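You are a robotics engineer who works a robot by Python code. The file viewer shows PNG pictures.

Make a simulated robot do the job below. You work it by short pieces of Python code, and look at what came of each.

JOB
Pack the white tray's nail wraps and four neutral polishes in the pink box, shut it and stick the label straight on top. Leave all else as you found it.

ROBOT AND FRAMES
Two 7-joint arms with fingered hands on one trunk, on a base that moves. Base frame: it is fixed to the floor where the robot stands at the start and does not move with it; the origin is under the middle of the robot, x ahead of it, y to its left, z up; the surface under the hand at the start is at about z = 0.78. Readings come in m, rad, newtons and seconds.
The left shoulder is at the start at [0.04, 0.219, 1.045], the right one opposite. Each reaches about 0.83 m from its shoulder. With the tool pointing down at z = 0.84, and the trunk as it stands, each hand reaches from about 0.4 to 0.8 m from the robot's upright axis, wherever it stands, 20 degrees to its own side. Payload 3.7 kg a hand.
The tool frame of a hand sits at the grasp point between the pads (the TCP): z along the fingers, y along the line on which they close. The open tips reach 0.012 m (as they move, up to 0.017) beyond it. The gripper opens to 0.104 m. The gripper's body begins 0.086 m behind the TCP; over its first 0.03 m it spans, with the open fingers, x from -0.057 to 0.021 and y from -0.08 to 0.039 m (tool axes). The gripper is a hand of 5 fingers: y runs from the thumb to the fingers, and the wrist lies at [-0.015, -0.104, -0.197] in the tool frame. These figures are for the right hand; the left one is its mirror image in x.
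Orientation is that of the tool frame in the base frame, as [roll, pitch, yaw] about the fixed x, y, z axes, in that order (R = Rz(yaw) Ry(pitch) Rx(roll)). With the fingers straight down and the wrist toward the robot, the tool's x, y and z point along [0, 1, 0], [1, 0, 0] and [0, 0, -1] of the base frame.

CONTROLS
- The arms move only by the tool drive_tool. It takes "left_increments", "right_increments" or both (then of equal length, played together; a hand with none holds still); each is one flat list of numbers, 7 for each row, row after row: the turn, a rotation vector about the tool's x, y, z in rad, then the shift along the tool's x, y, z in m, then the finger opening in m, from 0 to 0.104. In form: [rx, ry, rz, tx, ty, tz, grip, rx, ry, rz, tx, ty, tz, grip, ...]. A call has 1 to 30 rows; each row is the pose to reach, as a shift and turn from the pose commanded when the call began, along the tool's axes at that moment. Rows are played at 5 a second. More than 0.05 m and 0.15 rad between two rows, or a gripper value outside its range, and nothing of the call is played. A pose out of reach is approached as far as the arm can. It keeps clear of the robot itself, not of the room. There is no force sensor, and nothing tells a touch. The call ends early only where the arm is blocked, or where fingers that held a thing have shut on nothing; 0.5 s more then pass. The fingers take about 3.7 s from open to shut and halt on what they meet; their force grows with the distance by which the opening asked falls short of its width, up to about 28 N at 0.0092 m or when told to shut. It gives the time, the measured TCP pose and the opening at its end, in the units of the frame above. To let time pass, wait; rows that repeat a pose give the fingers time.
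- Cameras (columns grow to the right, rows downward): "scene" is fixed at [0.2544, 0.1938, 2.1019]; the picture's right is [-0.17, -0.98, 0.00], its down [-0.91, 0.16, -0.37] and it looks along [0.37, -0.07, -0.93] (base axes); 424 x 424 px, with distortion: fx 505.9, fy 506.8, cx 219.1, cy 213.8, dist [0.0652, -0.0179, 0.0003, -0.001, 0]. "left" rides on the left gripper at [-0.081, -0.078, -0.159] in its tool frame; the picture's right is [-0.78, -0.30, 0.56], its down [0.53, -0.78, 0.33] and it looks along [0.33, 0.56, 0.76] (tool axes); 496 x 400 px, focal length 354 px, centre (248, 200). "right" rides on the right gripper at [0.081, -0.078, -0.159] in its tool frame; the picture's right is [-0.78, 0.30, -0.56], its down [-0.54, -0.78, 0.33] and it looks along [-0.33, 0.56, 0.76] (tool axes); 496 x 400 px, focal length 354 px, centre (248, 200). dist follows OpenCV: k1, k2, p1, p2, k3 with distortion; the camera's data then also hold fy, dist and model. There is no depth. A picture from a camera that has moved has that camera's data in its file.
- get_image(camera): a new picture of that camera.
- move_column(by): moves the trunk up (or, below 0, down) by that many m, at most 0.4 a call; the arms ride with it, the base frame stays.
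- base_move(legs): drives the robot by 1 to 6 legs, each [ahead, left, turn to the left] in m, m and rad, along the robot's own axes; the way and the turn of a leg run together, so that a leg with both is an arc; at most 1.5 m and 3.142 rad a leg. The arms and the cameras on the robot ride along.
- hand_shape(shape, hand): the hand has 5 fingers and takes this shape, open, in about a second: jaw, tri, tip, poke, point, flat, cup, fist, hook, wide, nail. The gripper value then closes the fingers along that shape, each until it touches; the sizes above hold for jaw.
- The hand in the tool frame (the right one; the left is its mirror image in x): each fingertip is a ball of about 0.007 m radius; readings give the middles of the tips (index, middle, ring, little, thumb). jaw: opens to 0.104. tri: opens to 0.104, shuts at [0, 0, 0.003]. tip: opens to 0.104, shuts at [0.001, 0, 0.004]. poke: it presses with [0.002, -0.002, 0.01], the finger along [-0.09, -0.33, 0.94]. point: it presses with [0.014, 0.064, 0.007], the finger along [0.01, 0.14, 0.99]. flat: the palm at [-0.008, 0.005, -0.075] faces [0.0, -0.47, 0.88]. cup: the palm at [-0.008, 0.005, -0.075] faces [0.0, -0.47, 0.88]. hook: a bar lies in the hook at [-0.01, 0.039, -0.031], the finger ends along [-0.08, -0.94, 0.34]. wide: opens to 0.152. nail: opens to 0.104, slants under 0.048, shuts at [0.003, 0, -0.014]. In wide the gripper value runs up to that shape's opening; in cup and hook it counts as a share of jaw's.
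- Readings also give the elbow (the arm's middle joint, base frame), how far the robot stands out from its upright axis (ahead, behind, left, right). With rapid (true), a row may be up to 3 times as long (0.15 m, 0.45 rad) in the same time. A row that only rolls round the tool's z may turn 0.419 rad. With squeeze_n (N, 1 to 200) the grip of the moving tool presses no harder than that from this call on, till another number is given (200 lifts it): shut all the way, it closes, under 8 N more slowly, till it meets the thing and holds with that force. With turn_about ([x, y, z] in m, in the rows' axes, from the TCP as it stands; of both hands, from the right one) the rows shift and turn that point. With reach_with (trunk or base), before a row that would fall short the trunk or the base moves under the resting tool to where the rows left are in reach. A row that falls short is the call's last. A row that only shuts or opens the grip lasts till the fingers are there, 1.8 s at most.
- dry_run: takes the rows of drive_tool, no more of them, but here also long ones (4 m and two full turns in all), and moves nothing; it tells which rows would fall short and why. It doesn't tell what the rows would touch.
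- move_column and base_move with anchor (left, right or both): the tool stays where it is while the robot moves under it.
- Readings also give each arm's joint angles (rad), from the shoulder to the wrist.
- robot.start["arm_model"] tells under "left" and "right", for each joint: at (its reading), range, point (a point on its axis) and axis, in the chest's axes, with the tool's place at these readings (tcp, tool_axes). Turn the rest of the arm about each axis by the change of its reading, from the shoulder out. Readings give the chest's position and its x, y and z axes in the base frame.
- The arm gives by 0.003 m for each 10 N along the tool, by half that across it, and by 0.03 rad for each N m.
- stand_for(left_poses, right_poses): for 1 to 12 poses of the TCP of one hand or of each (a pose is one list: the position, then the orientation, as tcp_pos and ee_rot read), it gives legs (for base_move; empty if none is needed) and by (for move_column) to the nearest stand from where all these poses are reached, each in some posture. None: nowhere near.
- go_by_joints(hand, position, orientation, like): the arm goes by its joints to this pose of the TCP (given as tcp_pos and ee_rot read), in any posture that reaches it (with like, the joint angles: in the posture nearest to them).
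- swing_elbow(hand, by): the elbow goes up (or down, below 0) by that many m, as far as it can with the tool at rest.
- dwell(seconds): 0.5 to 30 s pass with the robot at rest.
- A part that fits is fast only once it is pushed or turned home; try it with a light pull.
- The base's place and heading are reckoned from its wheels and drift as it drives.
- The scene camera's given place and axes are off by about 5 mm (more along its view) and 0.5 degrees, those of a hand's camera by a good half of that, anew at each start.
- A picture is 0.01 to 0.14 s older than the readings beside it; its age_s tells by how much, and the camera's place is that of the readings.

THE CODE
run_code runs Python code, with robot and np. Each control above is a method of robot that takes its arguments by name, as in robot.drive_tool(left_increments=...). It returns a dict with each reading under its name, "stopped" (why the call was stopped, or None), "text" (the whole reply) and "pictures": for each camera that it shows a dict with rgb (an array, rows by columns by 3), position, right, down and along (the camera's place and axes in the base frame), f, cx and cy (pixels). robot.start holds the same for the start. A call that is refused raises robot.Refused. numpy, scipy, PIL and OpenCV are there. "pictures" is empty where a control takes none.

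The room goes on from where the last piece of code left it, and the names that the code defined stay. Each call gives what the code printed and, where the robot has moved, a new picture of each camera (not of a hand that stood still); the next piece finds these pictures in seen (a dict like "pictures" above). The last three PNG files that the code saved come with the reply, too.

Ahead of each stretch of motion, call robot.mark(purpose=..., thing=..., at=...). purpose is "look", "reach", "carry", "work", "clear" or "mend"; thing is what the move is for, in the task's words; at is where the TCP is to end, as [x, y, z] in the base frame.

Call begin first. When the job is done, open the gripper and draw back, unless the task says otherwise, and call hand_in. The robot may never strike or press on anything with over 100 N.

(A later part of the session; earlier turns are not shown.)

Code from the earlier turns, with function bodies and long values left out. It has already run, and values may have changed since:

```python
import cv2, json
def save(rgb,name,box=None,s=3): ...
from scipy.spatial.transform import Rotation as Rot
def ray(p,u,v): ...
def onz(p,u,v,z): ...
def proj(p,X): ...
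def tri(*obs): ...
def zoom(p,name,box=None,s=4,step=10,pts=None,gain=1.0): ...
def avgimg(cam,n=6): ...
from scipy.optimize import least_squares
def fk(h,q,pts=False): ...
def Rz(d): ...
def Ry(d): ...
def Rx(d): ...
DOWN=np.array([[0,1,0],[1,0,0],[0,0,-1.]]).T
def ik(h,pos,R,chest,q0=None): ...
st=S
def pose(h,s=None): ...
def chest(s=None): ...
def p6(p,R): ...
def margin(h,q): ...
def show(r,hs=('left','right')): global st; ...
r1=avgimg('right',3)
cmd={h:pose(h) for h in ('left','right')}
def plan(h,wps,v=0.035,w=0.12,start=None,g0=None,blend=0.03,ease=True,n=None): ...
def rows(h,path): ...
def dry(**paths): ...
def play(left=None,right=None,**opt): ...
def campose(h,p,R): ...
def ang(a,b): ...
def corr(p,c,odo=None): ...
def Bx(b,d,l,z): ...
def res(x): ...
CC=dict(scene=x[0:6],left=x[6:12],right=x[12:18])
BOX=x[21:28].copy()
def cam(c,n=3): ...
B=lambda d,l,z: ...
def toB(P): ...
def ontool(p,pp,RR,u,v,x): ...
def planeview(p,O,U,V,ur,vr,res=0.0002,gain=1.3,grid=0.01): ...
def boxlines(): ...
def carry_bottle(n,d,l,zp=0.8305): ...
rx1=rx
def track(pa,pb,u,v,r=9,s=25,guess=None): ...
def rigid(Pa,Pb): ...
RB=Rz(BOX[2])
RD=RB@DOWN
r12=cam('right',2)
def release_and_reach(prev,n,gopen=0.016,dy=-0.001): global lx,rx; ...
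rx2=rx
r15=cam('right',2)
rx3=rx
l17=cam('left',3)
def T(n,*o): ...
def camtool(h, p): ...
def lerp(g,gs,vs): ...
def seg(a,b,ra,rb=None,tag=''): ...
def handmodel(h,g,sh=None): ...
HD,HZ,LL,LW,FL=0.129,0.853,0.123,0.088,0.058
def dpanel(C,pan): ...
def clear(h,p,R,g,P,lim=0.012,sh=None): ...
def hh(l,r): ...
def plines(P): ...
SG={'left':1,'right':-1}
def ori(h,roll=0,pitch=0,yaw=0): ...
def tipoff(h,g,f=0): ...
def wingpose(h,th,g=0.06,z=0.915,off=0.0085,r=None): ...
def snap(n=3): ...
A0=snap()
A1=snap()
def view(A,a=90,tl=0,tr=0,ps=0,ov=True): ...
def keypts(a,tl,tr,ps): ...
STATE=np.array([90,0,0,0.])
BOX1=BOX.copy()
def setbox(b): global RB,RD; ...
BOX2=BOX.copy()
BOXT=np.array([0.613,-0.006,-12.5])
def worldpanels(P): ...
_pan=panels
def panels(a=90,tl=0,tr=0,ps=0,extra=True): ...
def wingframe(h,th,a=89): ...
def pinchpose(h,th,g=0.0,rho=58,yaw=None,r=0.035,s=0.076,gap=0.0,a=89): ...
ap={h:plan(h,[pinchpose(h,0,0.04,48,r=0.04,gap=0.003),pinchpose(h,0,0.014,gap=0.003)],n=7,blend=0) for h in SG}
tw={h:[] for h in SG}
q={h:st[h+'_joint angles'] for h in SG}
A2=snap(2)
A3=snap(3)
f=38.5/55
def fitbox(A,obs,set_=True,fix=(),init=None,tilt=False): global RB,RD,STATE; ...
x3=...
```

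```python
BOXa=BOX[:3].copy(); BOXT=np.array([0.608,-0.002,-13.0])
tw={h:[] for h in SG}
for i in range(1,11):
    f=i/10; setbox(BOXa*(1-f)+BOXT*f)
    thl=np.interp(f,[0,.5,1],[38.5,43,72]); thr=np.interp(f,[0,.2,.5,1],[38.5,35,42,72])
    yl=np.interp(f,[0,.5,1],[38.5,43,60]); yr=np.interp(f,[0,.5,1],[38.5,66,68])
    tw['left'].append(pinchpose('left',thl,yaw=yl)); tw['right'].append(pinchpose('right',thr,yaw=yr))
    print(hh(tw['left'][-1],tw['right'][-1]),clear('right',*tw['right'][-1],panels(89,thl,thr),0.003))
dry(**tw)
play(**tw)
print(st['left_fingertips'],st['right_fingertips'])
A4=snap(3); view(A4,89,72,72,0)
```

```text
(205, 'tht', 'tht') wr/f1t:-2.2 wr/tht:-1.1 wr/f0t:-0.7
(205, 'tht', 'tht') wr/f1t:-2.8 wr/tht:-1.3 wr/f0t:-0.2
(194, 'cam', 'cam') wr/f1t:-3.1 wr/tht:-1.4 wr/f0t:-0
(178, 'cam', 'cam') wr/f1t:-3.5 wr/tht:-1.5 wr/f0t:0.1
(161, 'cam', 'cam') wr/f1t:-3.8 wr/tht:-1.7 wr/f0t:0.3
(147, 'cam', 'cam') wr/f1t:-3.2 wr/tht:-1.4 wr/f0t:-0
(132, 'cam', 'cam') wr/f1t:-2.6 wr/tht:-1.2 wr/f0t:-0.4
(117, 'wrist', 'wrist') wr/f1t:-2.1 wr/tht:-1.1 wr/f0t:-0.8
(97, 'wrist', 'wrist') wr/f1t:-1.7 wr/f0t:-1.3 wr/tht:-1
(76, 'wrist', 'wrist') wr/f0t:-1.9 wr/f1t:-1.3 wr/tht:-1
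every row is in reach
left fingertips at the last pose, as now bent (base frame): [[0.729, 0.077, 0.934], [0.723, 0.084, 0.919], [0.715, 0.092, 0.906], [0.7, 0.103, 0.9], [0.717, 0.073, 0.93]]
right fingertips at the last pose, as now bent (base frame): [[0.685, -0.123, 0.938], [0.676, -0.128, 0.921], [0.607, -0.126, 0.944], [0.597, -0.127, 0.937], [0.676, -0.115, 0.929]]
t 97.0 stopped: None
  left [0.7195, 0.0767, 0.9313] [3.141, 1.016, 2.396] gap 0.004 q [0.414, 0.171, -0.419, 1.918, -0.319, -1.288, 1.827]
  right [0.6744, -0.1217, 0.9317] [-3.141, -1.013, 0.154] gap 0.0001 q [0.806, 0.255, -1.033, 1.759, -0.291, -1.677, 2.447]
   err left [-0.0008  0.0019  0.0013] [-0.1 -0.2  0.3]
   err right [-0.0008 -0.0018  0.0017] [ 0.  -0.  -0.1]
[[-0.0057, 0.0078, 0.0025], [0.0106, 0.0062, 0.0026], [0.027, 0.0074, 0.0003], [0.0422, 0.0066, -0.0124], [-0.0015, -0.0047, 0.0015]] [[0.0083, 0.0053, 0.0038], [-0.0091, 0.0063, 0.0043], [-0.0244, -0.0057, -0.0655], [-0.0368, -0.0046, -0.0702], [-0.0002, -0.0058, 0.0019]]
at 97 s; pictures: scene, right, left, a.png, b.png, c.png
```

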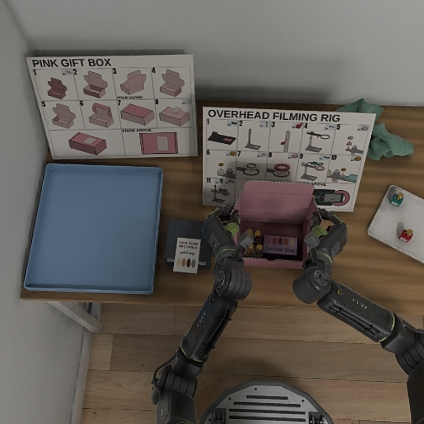

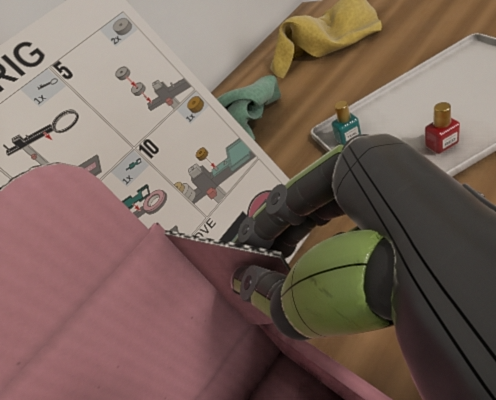

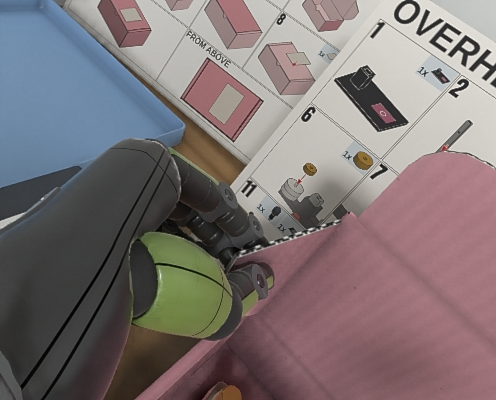

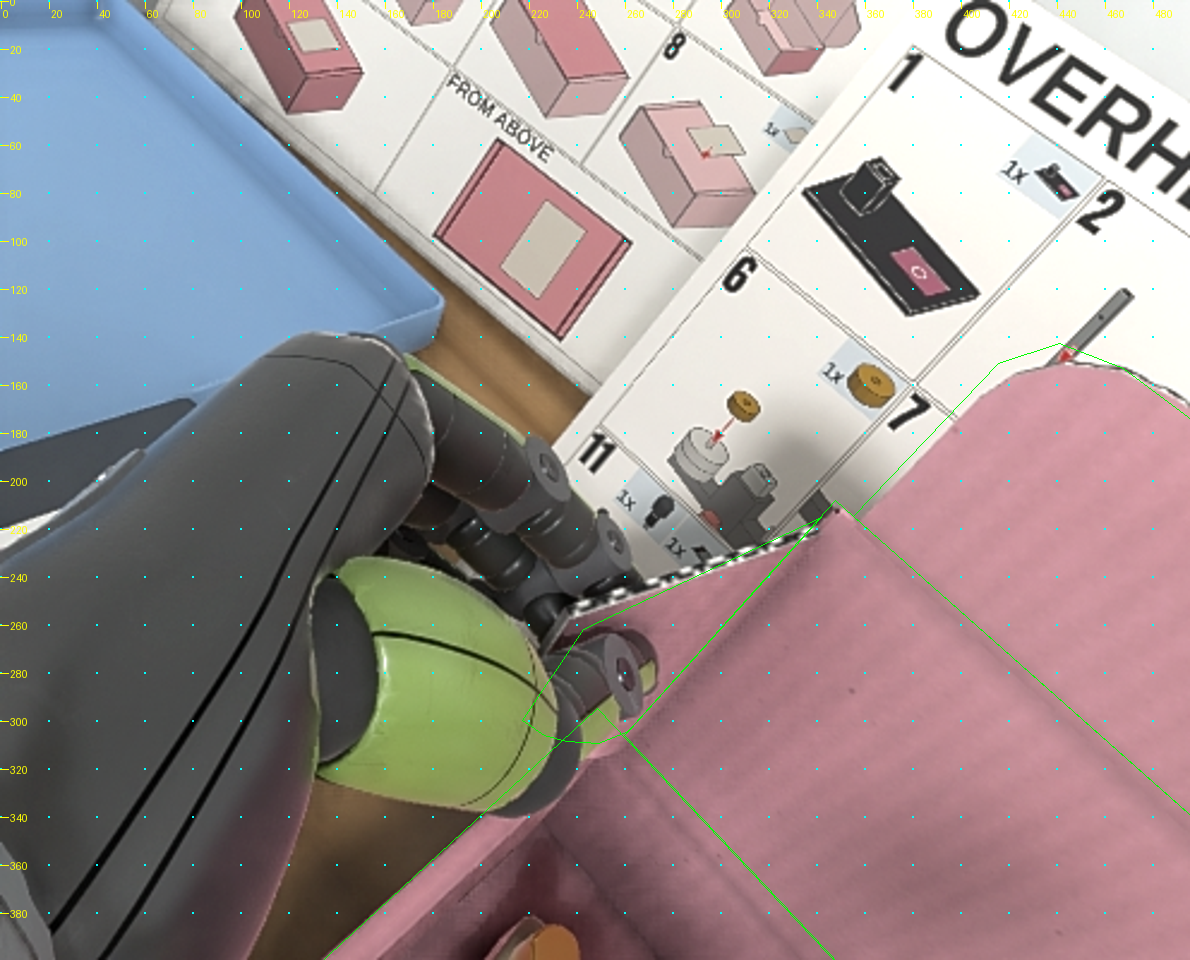

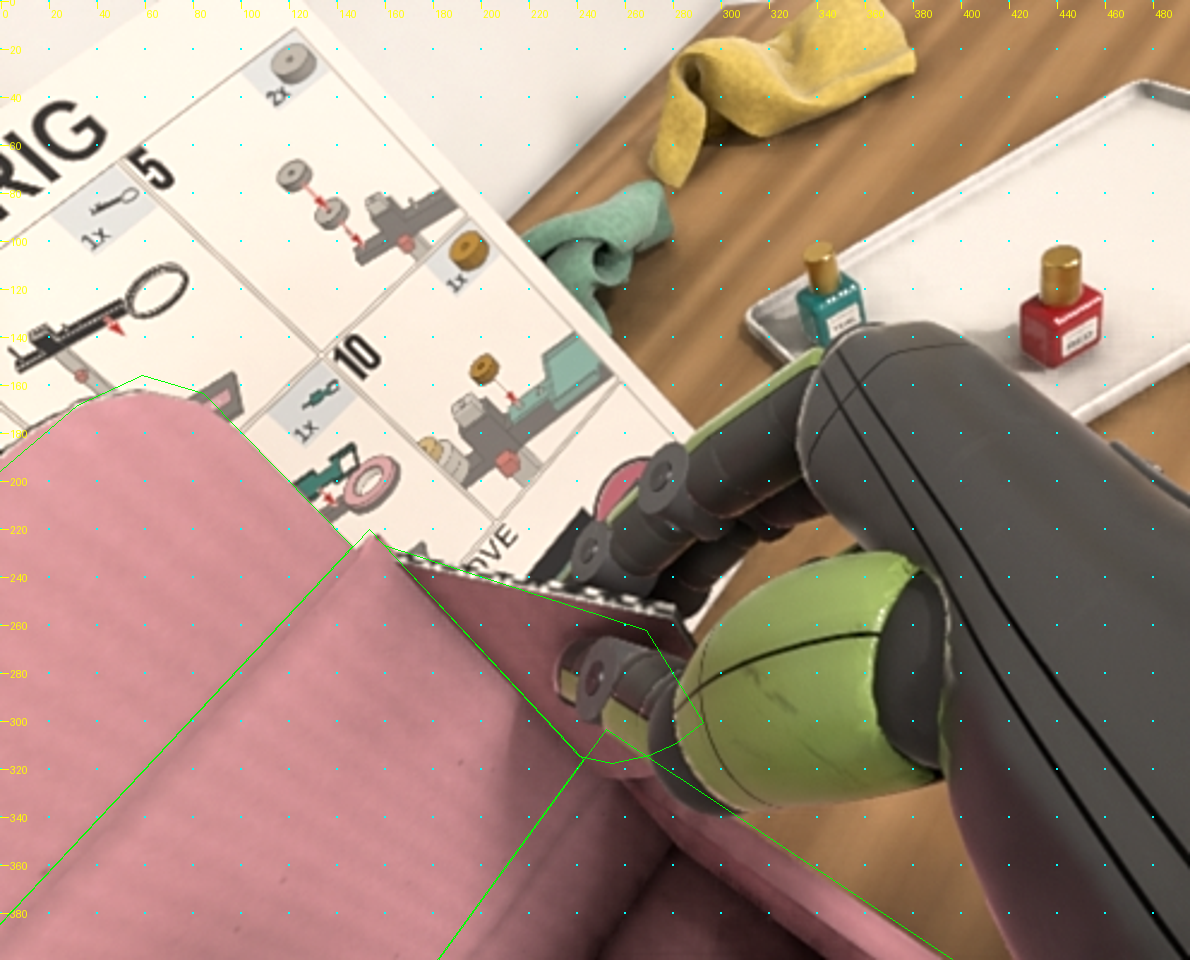

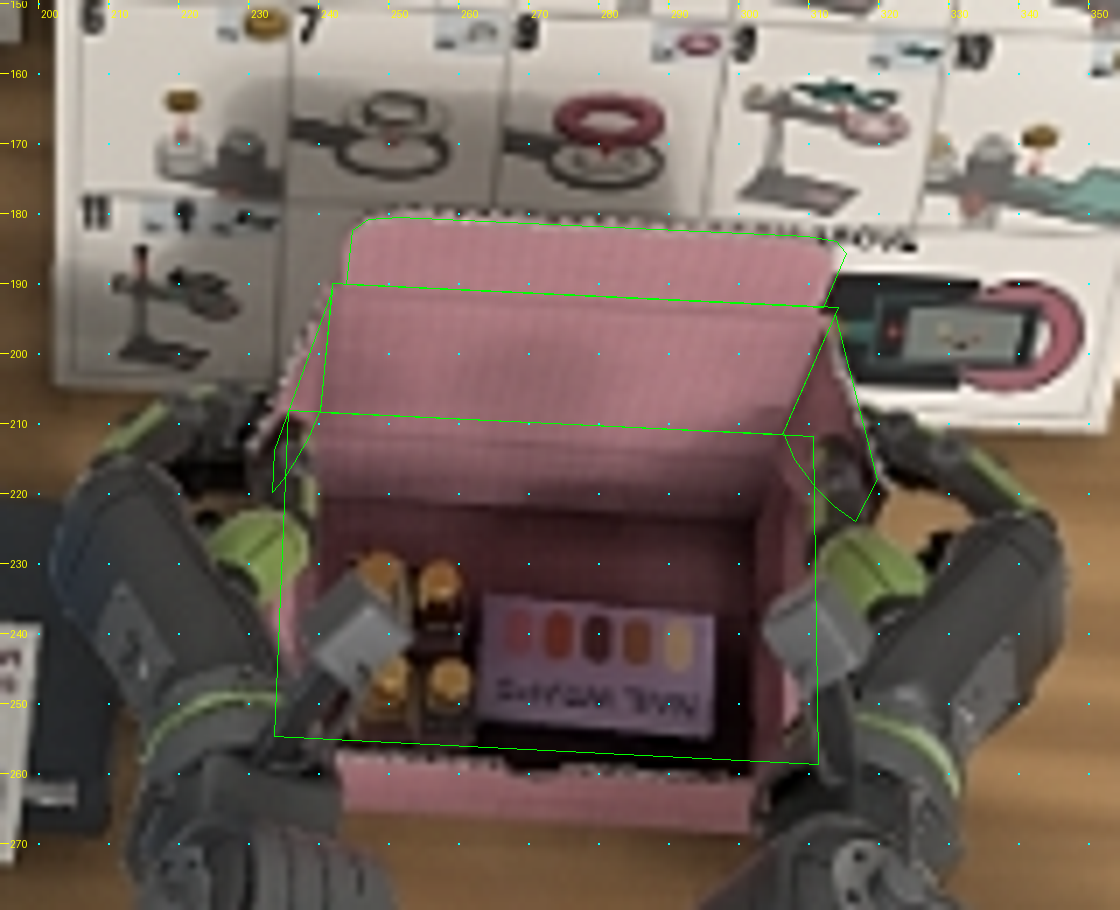

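```python
x4=fitbox(A4,[('l','wtopL',236,256),('l','lidL',349,212),('l','hingeL',252,315),
 ('r','wtopR',281,255),('r','lidR',156,222.5),('r','hingeR',251,323),
 ('s','notchL',266,258.3),('s','notchR',275.5,258.8),('s','FbL-FbR',244,265.3),('s','FbL-FbR',301,268.3),('s','iBR',302.5,223.7),('s','wtopR',320.5,217),('s','wtopL',231,211.5)],set_=False,init=[90,65,65,0])
for h in SG: print(h,(pose(h)[0]-np.r_[x4[:2],0])@Rz(x4[2]), [(pose(h)[0]+pose(h)[1]@np.array(t)-np.r_[x4[:2],0])@Rz(x4[2]) for t in st[h+'_fingertips']])
```

```text
fit [  0.6004   0.002  -13.7876  91.4006  68.2404  65.7809  -0.      -0.0001
  -0.    ] res [-0.1 -0.7 -1.1 -1.9  0.9 -1.9 -1.2  0.1  0.3 -0.2  0.1  0.   1.  -0.3
  1.3 -0.2 -0.2 -1.1  0.8  0.9  1.8  2.7  1.2  3.1]
left [0.0978 0.101  0.9313] [array([0.1061, 0.1053, 0.9348]), array([0.0979, 0.108 , 0.9209]), array([0.0892, 0.1142, 0.9082]), array([0.0724, 0.1226, 0.902 ]), array([0.0974, 0.0959, 0.9318])]
right [ 0.1013 -0.1025  0.9317] [array([ 0.1104, -0.1044,  0.9367]), array([ 0.1027, -0.1087,  0.9217]), array([ 0.0359, -0.1236,  0.9457]), array([ 0.0266, -0.1286,  0.9376]), array([ 0.1005, -0.0965,  0.9305])]
at 97 s; pictures: none, as the robot has not moved
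```

```python
tw={h:[] for h in SG}
for i in range(1,5):
    f=i/4; th=72+f*24
    tw['left'].append(pinchpose('left',th,yaw=60+6*f,rho=58+4*f)); tw['right'].append(pinchpose('right',th,yaw=68-2*f,rho=58+4*f))
    print(hh(tw['left'][-1],tw['right'][-1]),clear('right',*tw['right'][-1],panels(89,th-3,th-3),0.004))
BOXc=BOX[:3].copy(); setbox(x4)
def wingpose(h,th,g=0.045,s=0.068,off=0.0085,r=0.044,o=None,a=90):
    O,U,V,N=wingframe(h,th,a)
    R=ori(h,*(o or (np.interp(th,[50,140],[58,58]),np.interp(th,[50,140],[5,30]),np.interp(th,[50,140],[-25,-20]))))
    return B(*(O+s*U+r*V+off*N))-R@tipoff(h,g),R,g
op={}
for h in SG:
    e=tw[h][-1]
    op[h]=plan(h,[wingpose(h,72,0.024,s=0.078,r=0.034,o=(62,0,-62)),wingpose(h,55,0.045,s=0.072,r=0.04,o=(60,0,-48)),wingpose(h,45,0.045,o=(58,3,-32))],start=e[:2],g0=0.0,blend=0,n=7,ease=False)
for a,b in zip(op['left'],op['right']): print(round(a[2],3),hh(a,b),clear('left',*a,panels(90,85,85),0.004),'|',clear('right',*b,panels(90,85,85),0.004),'|',clear('left',*a,panels(90,65,65),0.004))
for th in (45,60,80,100,120,135,150):
    a,b=wingpose('left',th),wingpose('right',th); print(th,hh(a,b),clear('left',*a,panels(90,th,th),0.008),'|',clear('right',*b,panels(90,th,th),0.008))
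dry(left=tw['left']+op['left']+[wingpose('left',t) for t in (70,100,130)],right=tw['right']+op['right']+[wingpose('right',t) for t in (70,100,130)])
```

```text
(67, 'wrist', 'wrist') wr/f0t:-4.1 wr/f1t:-2.9 wr/tht:0.8
(58, 'wrist', 'wrist') wr/f0t:-4.8 wr/f1t:-2.7 wr/tht:0.6
(48, 'wrist', 'wrist') wr/f0t:-5.6 wr/f1t:-2.6 wr/tht:0.3 wr/thm:2.9
(38, 'wrist', 'wrist') wr/f0t:-6.4 wr/f1t:-2.6 wr/tht:-0.1 wr/thm:0.6
0.01 (56, 'wrist', 'wrist') wl/f0t:-2.1 wl/f1t:0.7 | wr/f0t:-1.5 wr/f1t:1.5 | wl/f2t:-8.5 wl/f1t:-8.2 wl/f0t:-8 wl/f0m:-2 wl/f2m:0.1 wl/f1m:1.5
0.021 (74, 'wrist', 'wrist')  |  | wl/f0t:-5.8 wl/f1t:-5.5 wl/f2t:-5 wl/f0m:3.8
0.03 (112, 'cam', 'cam')  |  | wl/f0t:-0.7 wl/f1t:0.3 wl/f2t:2.1
0.039 (131, 'tht', 'tht')  |  | wl/f0t:3.9
0.045 (139, 'tht', 'tht')  |  | 
0.045 (156, 'tht', 'tht')  |  | 
0.045 (173, 'tht', 'tht')  |  | 
45 (183, 'tht', 'tht') wl/f0t:-0 wl/f1t:3.1 | wr/f0t:-0 wr/f1t:3.3
60 (164, 'tht', 'tht') wl/f0t:0 wl/f1t:5.2 | wr/f0t:0 wr/f1t:5.5
80 (131, 'tht', 'tht') wl/f0t:0 wl/f1t:7.5 | wr/f0t:0 wr/f1t:8
100 (95, 'tht', 'tht') wl/f0t:0 | wr/f0t:0
120 (59, 'tht', 'tht') wl/f0t:0 | wr/f0t:0
135 (30, 'cam', 'cam') wl/f0t:-0 | wr/f0t:-0
150 (5, 'cam', 'cam') wl/f0t:-0 wl/f1t:6.9 | wr/f0t:-0 wr/f1t:7.3
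every row is in reach
left fingertips at the last pose, as now bent (base frame): [[0.682, 0.035, 0.915], [0.681, 0.044, 0.901], [0.679, 0.054, 0.889], [0.67, 0.07, 0.881], [0.671, 0.033, 0.909]]
right fingertips at the last pose, as now bent (base frame): [[0.658, -0.063, 0.915], [0.654, -0.071, 0.901], [0.588, -0.094, 0.917], [0.58, -0.101, 0.909], [0.649, -0.058, 0.907]]
at 97 s; pictures: scene
```

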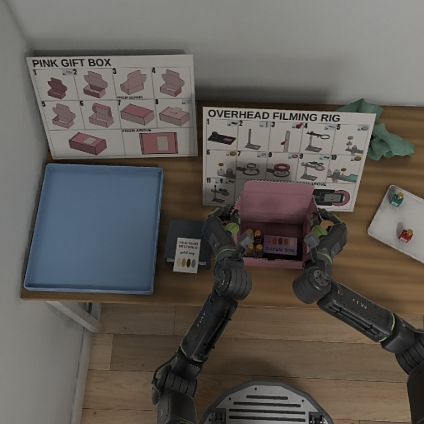

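```python
play(left=tw['left']+op['left'][:6],right=tw['right']+op['right'][:6])
A5=snap(3); view(A5,90,70,70,0)
```

```text
t 100.5 stopped: None
  left [0.699, 0.0875, 0.9183] [3.106, 1.03, 2.01] gap 0.0444 q [0.401, 0.552, -0.492, 1.974, 0.152, -0.977, 1.787]
  right [0.6455, -0.1192, 0.9182] [3.103, -1.027, 0.663] gap 0.045 q [0.752, 0.6, -1.054, 1.97, -0.047, -1.173, 2.321]
   err left [-0.0001 -0.0006 -0.0009] [-0.  -0.1  0.3]
   err right [-0.0013  0.0018  0.0016] [-0.2 -0.1  0.3]
at 101 s; pictures: scene, right, left, a.png, b.png, c.png
```

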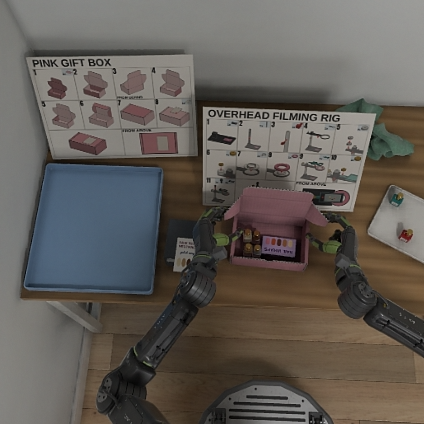

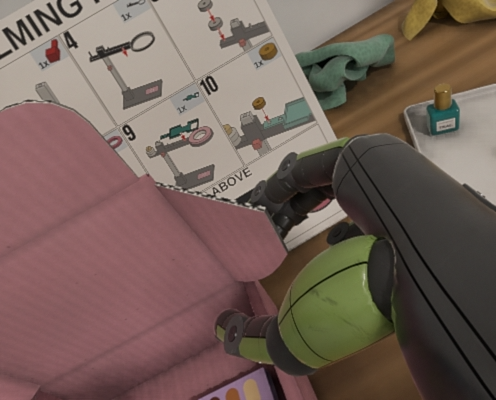

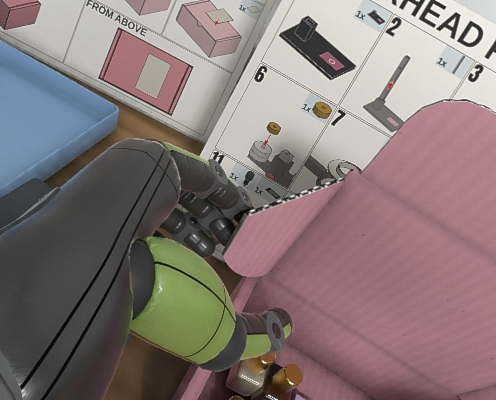

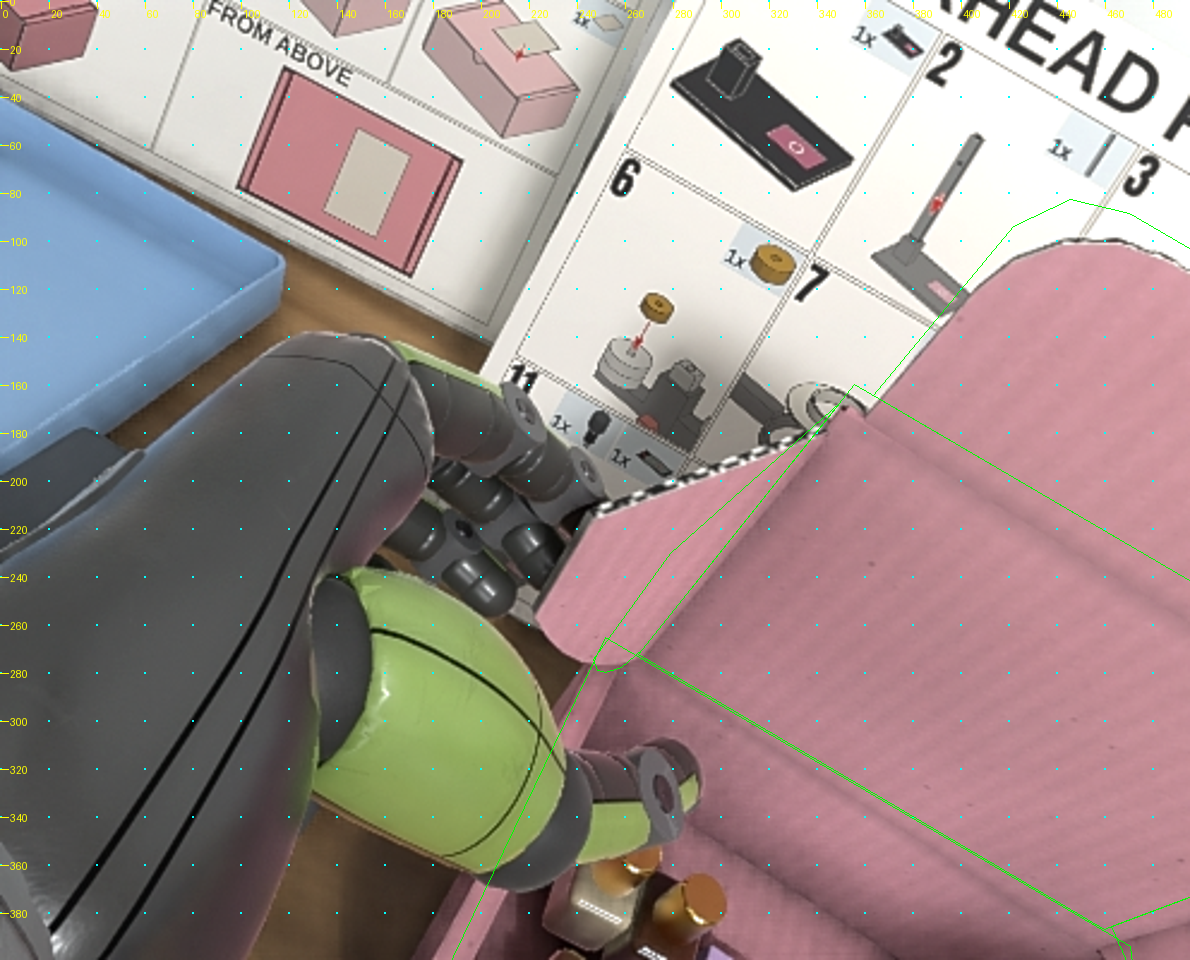

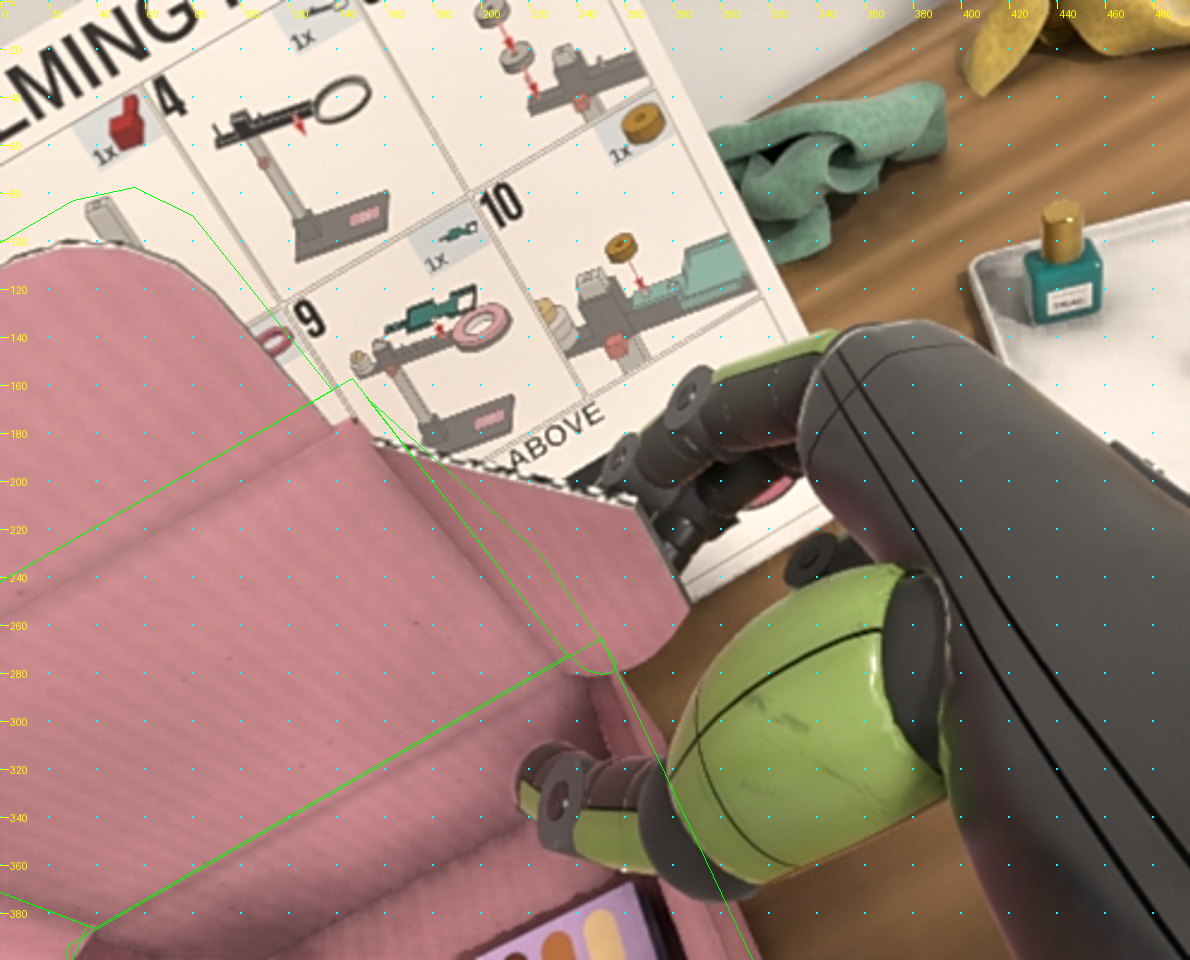

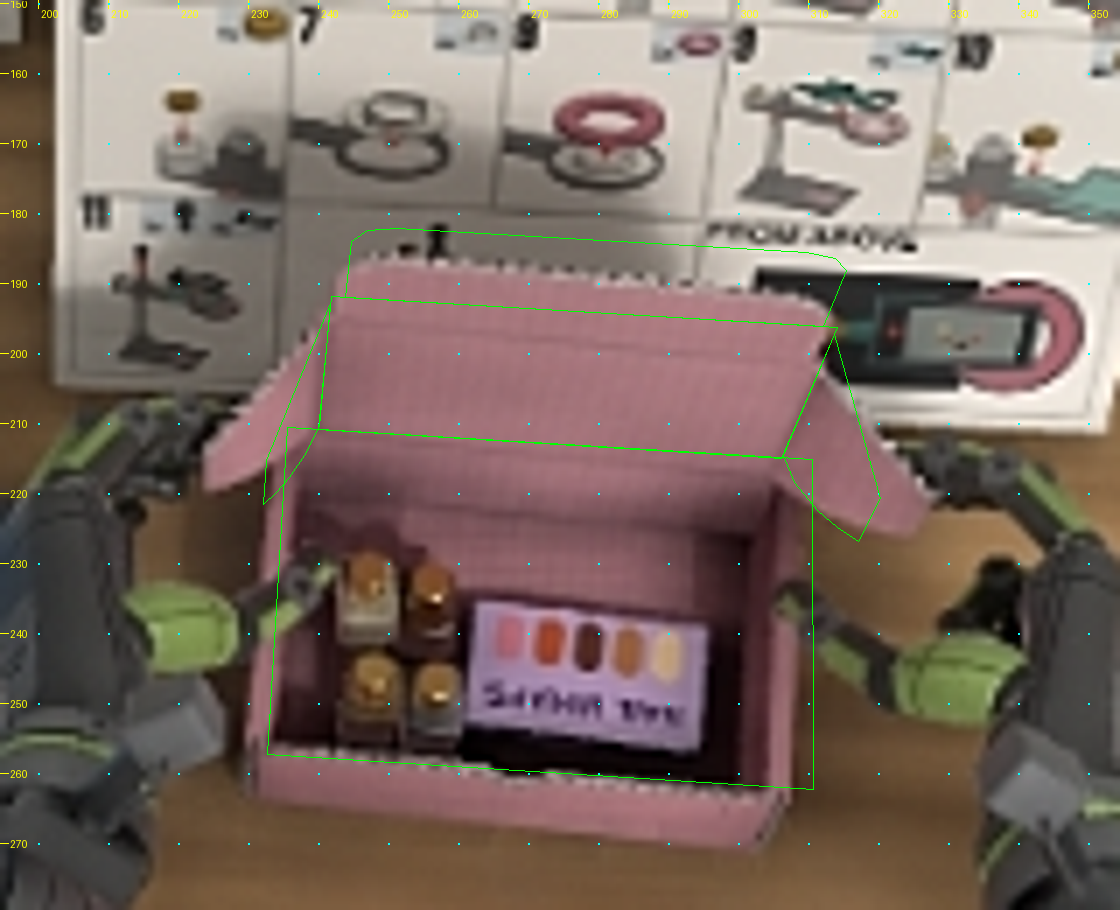

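```python
x5=fitbox(A5,[('l','wtopL',247,214),('l','wlowL',222.5,256),('l','lidL',353.5,169),('l','hingeL',262,277),
 ('r','wtopR',265.5,209),('r','wlowR',287.5,252),('r','lidR',147,174),('r','hingeR',240,281),('r','hingeL',40,386),
 ('s','FbL',229.5,263.5),('s','FbR',303,271),('s','FtR',307.5,263.5),('s','FtL',229.3,256),('s','wtopR',327.5,220),('s','wtopL',223.5,214)],init=[87,42,42,0])
def flapframe(a,ps):
    O,U,V,_=_pan(a,0,0,ps,False)['flap']; N=np.cross(V,U); return O,U,N
print(flapframe(90,0),flapframe(90,90))
def flappose(h,a,ps,r=0.047,l=0.0,off=0.0085,g=0.07,o=(6,12,0),f=1):
    O,U,N=flapframe(a,ps); R=ori(h,*o)
    return B(*(O+r*U+off*N+[0,l,0]))-R@tipoff(h,g,f),R,g
def suppose(gap=0.0,z=0.954,l=-0.002,o=(85,0,-58),g=0.004):
    R=ori('right',*o); C,rr,tg=handmodel('right',g); dm=((C@R.T@RB)[:,0]+rr).max()
    return B(HD-0.0015-0.002-gap-dm,l,z),R,g
ql=st['left_joint angles']; qr=st['right_joint angles']
for ps in (-10,0,20,40,60,70,80,100,120):
    a=flappose('left',89,ps); b=suppose(); ql,e=ik('left',a[0],a[1],chest(),ql)
    print(ps,round(e,3),margin('left',ql),hh(a,b),clear('left',*a,panels(89,42,42,max(ps,0)),0.006),'|',clear('right',*b,panels(89,42,42,max(ps,0)),0.008))
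qr,e=ik('right',b[0],b[1],chest(),qr); print(qr,e,toB(b[0]))
print([toB(pose(h)[0]) for h in SG])
```

```text
fit [  0.5995   0.0093 -16.3194  85.3233  53.303   37.6702  -0.      -0.
  -0.    ] res [-0.1 -0.1 -0.  -0.6 -0.8 -1.7  1.4 -3.3 -0.3  0.1  0.3 -0.1 -0.2  0.3
 -1.4 -0.6 -1.1 -0.2  0.3  0.5  1.   1.1  0.5  1.5  1.1  0.4  2.   1.2
  2.3  0.6]
(array([0.129, 0.   , 0.976]), array([-0.,  0.,  1.]), array([ 1., -0.,  0.])) (array([0.129, 0.   , 0.976]), array([-1.,  0.,  0.]), array([ 0., -0.,  1.]))
-10 0.0 (0.45, 5) (20, 'tht', 'thenar') flap/f3t:5.1 | lid/f0t:0.1 lid/f1t:1.7 lid/f1m:3.4 lid/f0m:3.6 flap/f0t:7.3
0 0.0 (0.43, 5) (21, 'tht', 'thenar') flap/f3t:-2.9 flap/f2t:-0.8 flap/f0t:0 flap/f1t:0 flap/f0m:2.9 flap/f2m:4.3 flap/f1m:5.4 | lid/f0t:0.1 lid/f1t:1.7 lid/f1m:3.4 lid/f0m:3.6 flap/f0t:7.3
20 0.0 (0.39, 5) (20, 'tht', 'thenar') flap/f1t:0 flap/f2t:-0 flap/f0t:0.6 flap/f3t:1.1 | lid/f0t:0.1 lid/f1t:1.7 lid/f1m:3.4 lid/f0m:3.6 flap/f0t:7.3
40 0.0 (0.36, 5) (14, 'tht', 'palm') flap/f1t:0 flap/f2t:0.8 flap/f0t:1.2 flap/f3t:5 | lid/f0t:0.1 lid/f1t:1.7 lid/f1m:3.4 lid/f0m:3.6 flap/f0t:7.3
60 0.0 (0.34, 5) (2, 'tht', 'palm') flap/f1t:0 flap/f2t:1.4 flap/f0t:1.6 | lid/f0t:0.1 lid/f1t:1.7 lid/f1m:3.4 lid/f0m:3.6 flap/f0t:7.2 flap/f0m:7.8
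70 0.0 (0.35, 5) (-5, 'tht', 'palm') flap/f1t:-0 flap/f0t:1.7 flap/f2t:1.7 | lid/f0t:0.1 lid/f1t:1.7 lid/f1m:3.4 lid/f0m:3.6 flap/f0m:6.7 flap/f0p:6.9 flap/f0t:6.9
80 0.0 (0.35, 5) (-9, 'tht', 'palm') flap/f1t:0 flap/f0t:1.8 flap/f2t:2 | flap/palm:0 lid/f0t:0.1 lid/f1t:1.7 flap/f0p:2.9 flap/f0m:3.2 lid/f1m:3.4 lid/f0m:3.6 flap/f0t:5.5
100 0.0 (0.38, 5) (-9, 'tht', 'palm') flap/f1t:0 flap/f0t:1.7 flap/f2t:2.2 | flap/palm:-10.6 flap/f0p:-10.5 flap/f0m:-5.2 flap/thm:-4 flap/thenar:-0.4 lid/f0t:0.1 flap/f0t:1.1 flap/tht:1.2 lid/f1t:1.7 lid/f1m:3.4 flap/f1p:3.5 lid/f0m:3.6
120 0.0 (0.42, 5) (-10, 'f1t', 'thm') flap/f1t:0 flap/f0t:1.5 flap/f2t:2.2 | flap/f1p:-9.8 flap/tht:-9.6 flap/f0m:-9.5 flap/f0p:-5.8 flap/thm:-5.5 flap/f0t:-4.4 flap/palm:-2.8 lid/f0t:0.1 lid/f1t:1.7 flap/f1m:3.2 lid/f1m:3.4 lid/f0m:3.6 flap/f2c:4.3
[ 0.7628  0.0931 -1.1836  1.5313 -0.7239 -1.3774  2.9016] 3.300248966566609e-05 [ 0.1095 -0.002   0.954 ]
[array([0.0735, 0.103 , 0.9183]), array([ 0.0803, -0.1104,  0.9182])]
at 101 s; pictures: none, as the robot has not moved
```

```python
from scipy.sparse import lil_matrix
VW=[('left',A[k]) for A in (A0,A1,A2,A3,A4,A5) for k in ('left',)]+[('right',A['right']) for A in (A0,A1,A2,A3,A4,A5)]+[('left',l17)]+[('right',p) for p in (rx1,rx2,rx3,r15,corr(r1,CC['right']),r12)]
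sift=cv2.SIFT_create(contrastThreshold=0.03); FE=[]
shO=Bx(BOX1,.14,0,.782); shU=Rz(BOX1[2])@np.array([.52,0,.854]); shV=Rz(-12.5)@np.array([0,1.,0])
for h,p in VW:
    res_=0.0006; us=np.arange(0.24,-0.26,-res_); vs=np.arange(0.33,-0.02,-res_); uu,vv=np.meshgrid(us,vs)
    X=shO+uu.reshape(-1,1)*shV+vv.reshape(-1,1)*shU; q=proj(p,X).astype(np.float32); q[((X-p['position'])@p['along'])<0.02]=-99
    im=cv2.remap(p['rgb'],q[:,0].reshape(uu.shape),q[:,1].reshape(uu.shape),cv2.INTER_CUBIC)
    g=cv2.cvtColor(im,cv2.COLOR_RGB2GRAY); kp,de=sift.detectAndCompute(g,None)
    xy=np.array([k.pt for k in kp]); X=shO+(0.24-xy[:,:1]*res_)*shV+(0.33-xy[:,1:]*res_)*shU
    FE.append((xy,de,proj(p,X)))
M=[]; bf=cv2.BFMatcher()
for i in range(len(VW)):
    for j in range(i+1,len(VW)):
        m=[a for a,b in bf.knnMatch(FE[i][1],FE[j][1],k=2) if a.distance<0.7*b.distance and np.linalg.norm(FE[i][0][a.queryIdx]-FE[j][0][a.trainIdx])<35]
        if len(m)<10: continue
        a=np.array([FE[i][0][k.queryIdx] for k in m]); b=np.array([FE[j][0][k.trainIdx] for k in m]); Hh,inl=cv2.findHomography(a,b,cv2.RANSAC,1.2)
        if Hh is None or inl.sum()<9: continue
        m=[k for k,o in zip(m,inl.ravel()) if o]; m=m[::max(1,len(m)//25)]
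        M.append((i,j,np.array([FE[i][2][k.queryIdx] for k in m]),np.array([FE[j][2][k.trainIdx] for k in m])))
print(len(M),[(i,j,len(a)) for i,j,a,b in M])
def rays(p,uv):
    d=((uv[:,:1]-p['cx'])*p['right']+(uv[:,1:]-p['cy'])*p['down'])/p['f']+p['along']; return d
N0=np.cross(shU,shV); N0/=np.linalg.norm(N0)
def res2(x):
    C=dict(left=x[:6],right=x[6:12]); N=N0+x[12]*shU+x[13]*shV; O=shO+x[14]*N0; nz=x[15:].reshape(-1,6)
    V=[corr(p,C[h]+n) for (h,p),n in zip(VW,nz)]
    out=[(C['left']+CC['left'])/np.r_[[.003]*3,[.005]*3],(C['right']+CC['right'])/np.r_[[.003]*3,[.005]*3],(nz/np.r_[[.0007]*3,[.002]*3]).ravel()]
    for i,j,a,b in M:
        d=rays(V[i],a); X=V[i]['position']+d*(((O-V[i]['position'])@N)/(d@N))[:,None]
        out.append(((proj(V[j],X)-b)/1.5).ravel())
    return np.concatenate(out)
s2=least_squares(res2,np.zeros(15+6*len(VW)),x_scale=0.002,loss='soft_l1',max_nfev=25)
print(np.std(res2(s2.x*0)),np.std(s2.fun)); print(s2.x[:12].reshape(2,6),s2.x[12:15]); print(CC['left']+s2.x[:6],CC['right']+s2.x[6:12]); print(s2.x[15:].reshape(-1,6).std(0))
```

```text
58 [(0, 1, 28), (0, 2, 35), (0, 3, 43), (0, 4, 27), (0, 5, 28), (0, 12, 9), (0, 13, 9), (0, 18, 9), (1, 2, 38), (1, 3, 28), (1, 4, 29), (1, 5, 40), (1, 13, 13), (1, 15, 11), (1, 18, 9), (2, 3, 28), (2, 4, 23), (2, 5, 40), (2, 6, 30), (2, 7, 30), (2, 8, 30), (2, 9, 28), (2, 10, 28), (2, 11, 31), (3, 4, 26), (3, 5, 27), (3, 8, 29), (4, 5, 28), (4, 13, 14), (5, 8, 27), (6, 7, 27), (6, 8, 28), (6, 9, 31), (6, 10, 36), (6, 11, 25), (7, 8, 27), (7, 9, 26), (7, 10, 29), (7, 11, 29), (8, 9, 27), (8, 10, 28), (8, 11, 26), (9, 10, 27), (9, 11, 27), (9, 17, 18), (10, 11, 29), (10, 17, 28), (11, 17, 26), (12, 13, 39), (12, 14, 34), (12, 15, 29), (12, 18, 26), (13, 14, 28), (13, 15, 30), (13, 18, 31), (14, 15, 48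), (14, 18, 34), (15, 18, 35)]
2.1279136723685266 0.20036666241300005
[[ 0.0003 -0.0009 -0.0015  0.0024  0.0008 -0.0015]
 [-0.0001 -0.0001  0.0008  0.0019  0.002   0.0023]] [-0.0224  0.0046  0.0002]
[ 0.0002 -0.0014 -0.003   0.0023 -0.0016 -0.0014] [-0.0041 -0.0011  0.0023  0.0018 -0.      0.0052]
[0.0005 0.0003 0.0006 0.0007 0.0008 0.0006]
at 101 s; pictures: none, as the robot has not moved
```

```python
dC=dict(left=s2.x[:6],right=s2.x[6:12])
for h in SG: CC[h]=CC[h]+dC[h]; A5[h]=corr(A5[h],dC[h])
ds=np.array([0,0,0,-0.3/506,0.8/506,0]); t0=proj(A5['scene'],B(0,0,.85)); CC['scene']=CC['scene']+ds; A5['scene']=corr(A5['scene'],ds); print(proj(A5['scene'],B(0,0,.85))-t0)
x5=fitbox(A5,[('l','wtopL',247,213),('l','wlowL',222,256),('l','lidL',353.5,169),('l','hingeL',262,276),
 ('r','wtopR',265.5,208),('r','wlowR',288,252),('r','lidR',147,174),('r','hingeR',240,280),('r','hingeL',40,386),
 ('s','FbL',229.5,263.5),('s','FbR',303,271),('s','FtR',307.5,263.5),('s','FtL',229.3,256),('s','wtopR',327.5,220),('s','wtopL',223.5,214)],init=[87,42,42,0])
FO=dict(g=0.08,o=(5,8,18),l=0.004,f=0)
def suppose(gap=0.0,z=0.953,l=-0.004,o=(78,0,-55),g=0.004):
    R=ori('right',*o); C,rr,tg=handmodel('right',g); dm=((C@R.T@RB)[:,0]+rr).max()
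    return B(HD-0.0015-0.002-gap-dm,l,z),R,g
sp=suppose(0.006); fp=flappose('left',89,-12,**FO)
cr=toB(cmd['right'][0]); cl=toB(cmd['left'][0]); print(cr,cl,toB(fp[0]))
pr=plan('right',[(B(cr[0]+0.002,cr[1]-0.026,0.922),None,None),(B(0.035,cr[1]-0.026,0.935),ori('right',65,0,-42),0.03),(B(0.04,-0.04,0.95),sp[1],0.012),(sp[0],sp[1],0.012)],blend=0.02,n=15)
pl=plan('left',[(B(cl[0]+0.014,cl[1]+0.014,0.93),None,0.05),(B(0.10,0.12,0.99),ori('left',35,5,-15),0.07),(B(0.104,0.085,1.028),ori('left',15,8,5),0.08),fp],blend=0.02,n=15)
for a,b in zip(pl,pr): print(hh(a,b),'|',clear('left',*a,panels(88,42,38),0.012),'|',clear('right',*b,panels(88,42,38),0.012))
for ps in (0,20,40,55):
    a=flappose('left',89,ps,**FO); b=suppose(); print(ps,hh(a,b),clear('left',*a,panels(89,42,42,ps),0.006),'|',clear('right',*b,panels(89,42,42,ps),0.006))
print(max(Rot.from_matrix(a[1].T@b[1]).magnitude() for a,b in zip(pl,pl[1:])))
dry(left=pl,right=pr); view(A5,*STATE)
```

```text
[[-0.8119 -0.3117]]
fit [  0.5995   0.008  -16.1511  85.5288  51.4213  38.3559  -0.      -0.
  -0.    ] res [-0.2  0.4  0.2 -0.7 -0.8 -0.   1.5 -1.7 -0.2  0.3  0.2 -0.2 -0.1 -0.3
 -1.2 -0.1 -1.2  0.5 -0.1  0.1  0.6  0.5  0.1  0.9  0.7  0.1  1.3  0.6
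  1.2 -0.5]
[ 0.0813 -0.1108  0.9166] [0.0734 0.1047 0.9192] [0.1007 0.0241 1.0168]
(172, 'tht', 'tht') | wl/f1t:7 wl/f0t:7.2 wl/f2t:9 | wr/f1t:6.8 wr/f0t:7
(189, 'tht', 'tht') |  | 
(199, 'tht', 'tht') |  | wr/f0t:7.9
(203, 'tht', 'tht') |  | 
(202, 'tht', 'tht') |  | 
(190, 'tht', 'tht') |  | 
(175, 'tht', 'tht') |  | 
(157, 'tht', 'tht') |  | 
(139, 'tht', 'tht') |  | 
(123, 'tht', 'tht') |  | 
(107, 'tht', 'tht') |  | 
(92, 'tht', 'tht') |  | 
(70, 'tht', 'tht') |  | 
(51, 'tht', 'thm') |  | lid/f0t:7.7 lid/f0m:10.2 lid/f1t:11.4 lid/f1m:11.9
(42, 'tht', 'thm') |  | lid/f0t:1.5 lid/f0m:4 lid/f1t:5.2 lid/f1m:5.7 flap/f0m:8.9 flap/f0t:9.1
0 (45, 'tht', 'thenar') flap/f0t:0 flap/f0m:1.9 flap/f1t:5.2 | lid/f0t:0.1 lid/f0m:2.7 lid/f1t:3.5 lid/f1m:4
20 (48, 'tht', 'thenar') flap/f0t:-0 flap/f1t:4.4 | lid/f0t:0.1 lid/f0m:2.7 lid/f1t:3.5 lid/f1m:4
40 (46, 'f0t', 'f0t') flap/f0t:-0 flap/f1t:3 | lid/f0t:0.1 lid/f0m:2.7 lid/f1t:3.5 lid/f1m:4
55 (37, 'f0t', 'thm') flap/f0t:-0 flap/f1t:1.7 | lid/f0t:0.1 lid/f0m:2.7 lid/f1t:3.5 lid/f1m:4
0.10367740736223639
every row is in reach
left fingertips at the last pose, as now bent (base frame): [[0.724, -0.018, 1.017], [0.733, -0.004, 1.016], [0.743, 0.011, 1.018], [0.751, 0.023, 1.029], [0.678, 0.02, 1.009]]
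right fingertips at the last pose, as now bent (base frame): [[0.712, -0.051, 0.962], [0.708, -0.052, 0.945], [0.639, -0.037, 0.941], [0.63, -0.039, 0.931], [0.689, 0.006, 0.954]]
at 101 s; pictures: scene, a.png, b.png, c.png
```

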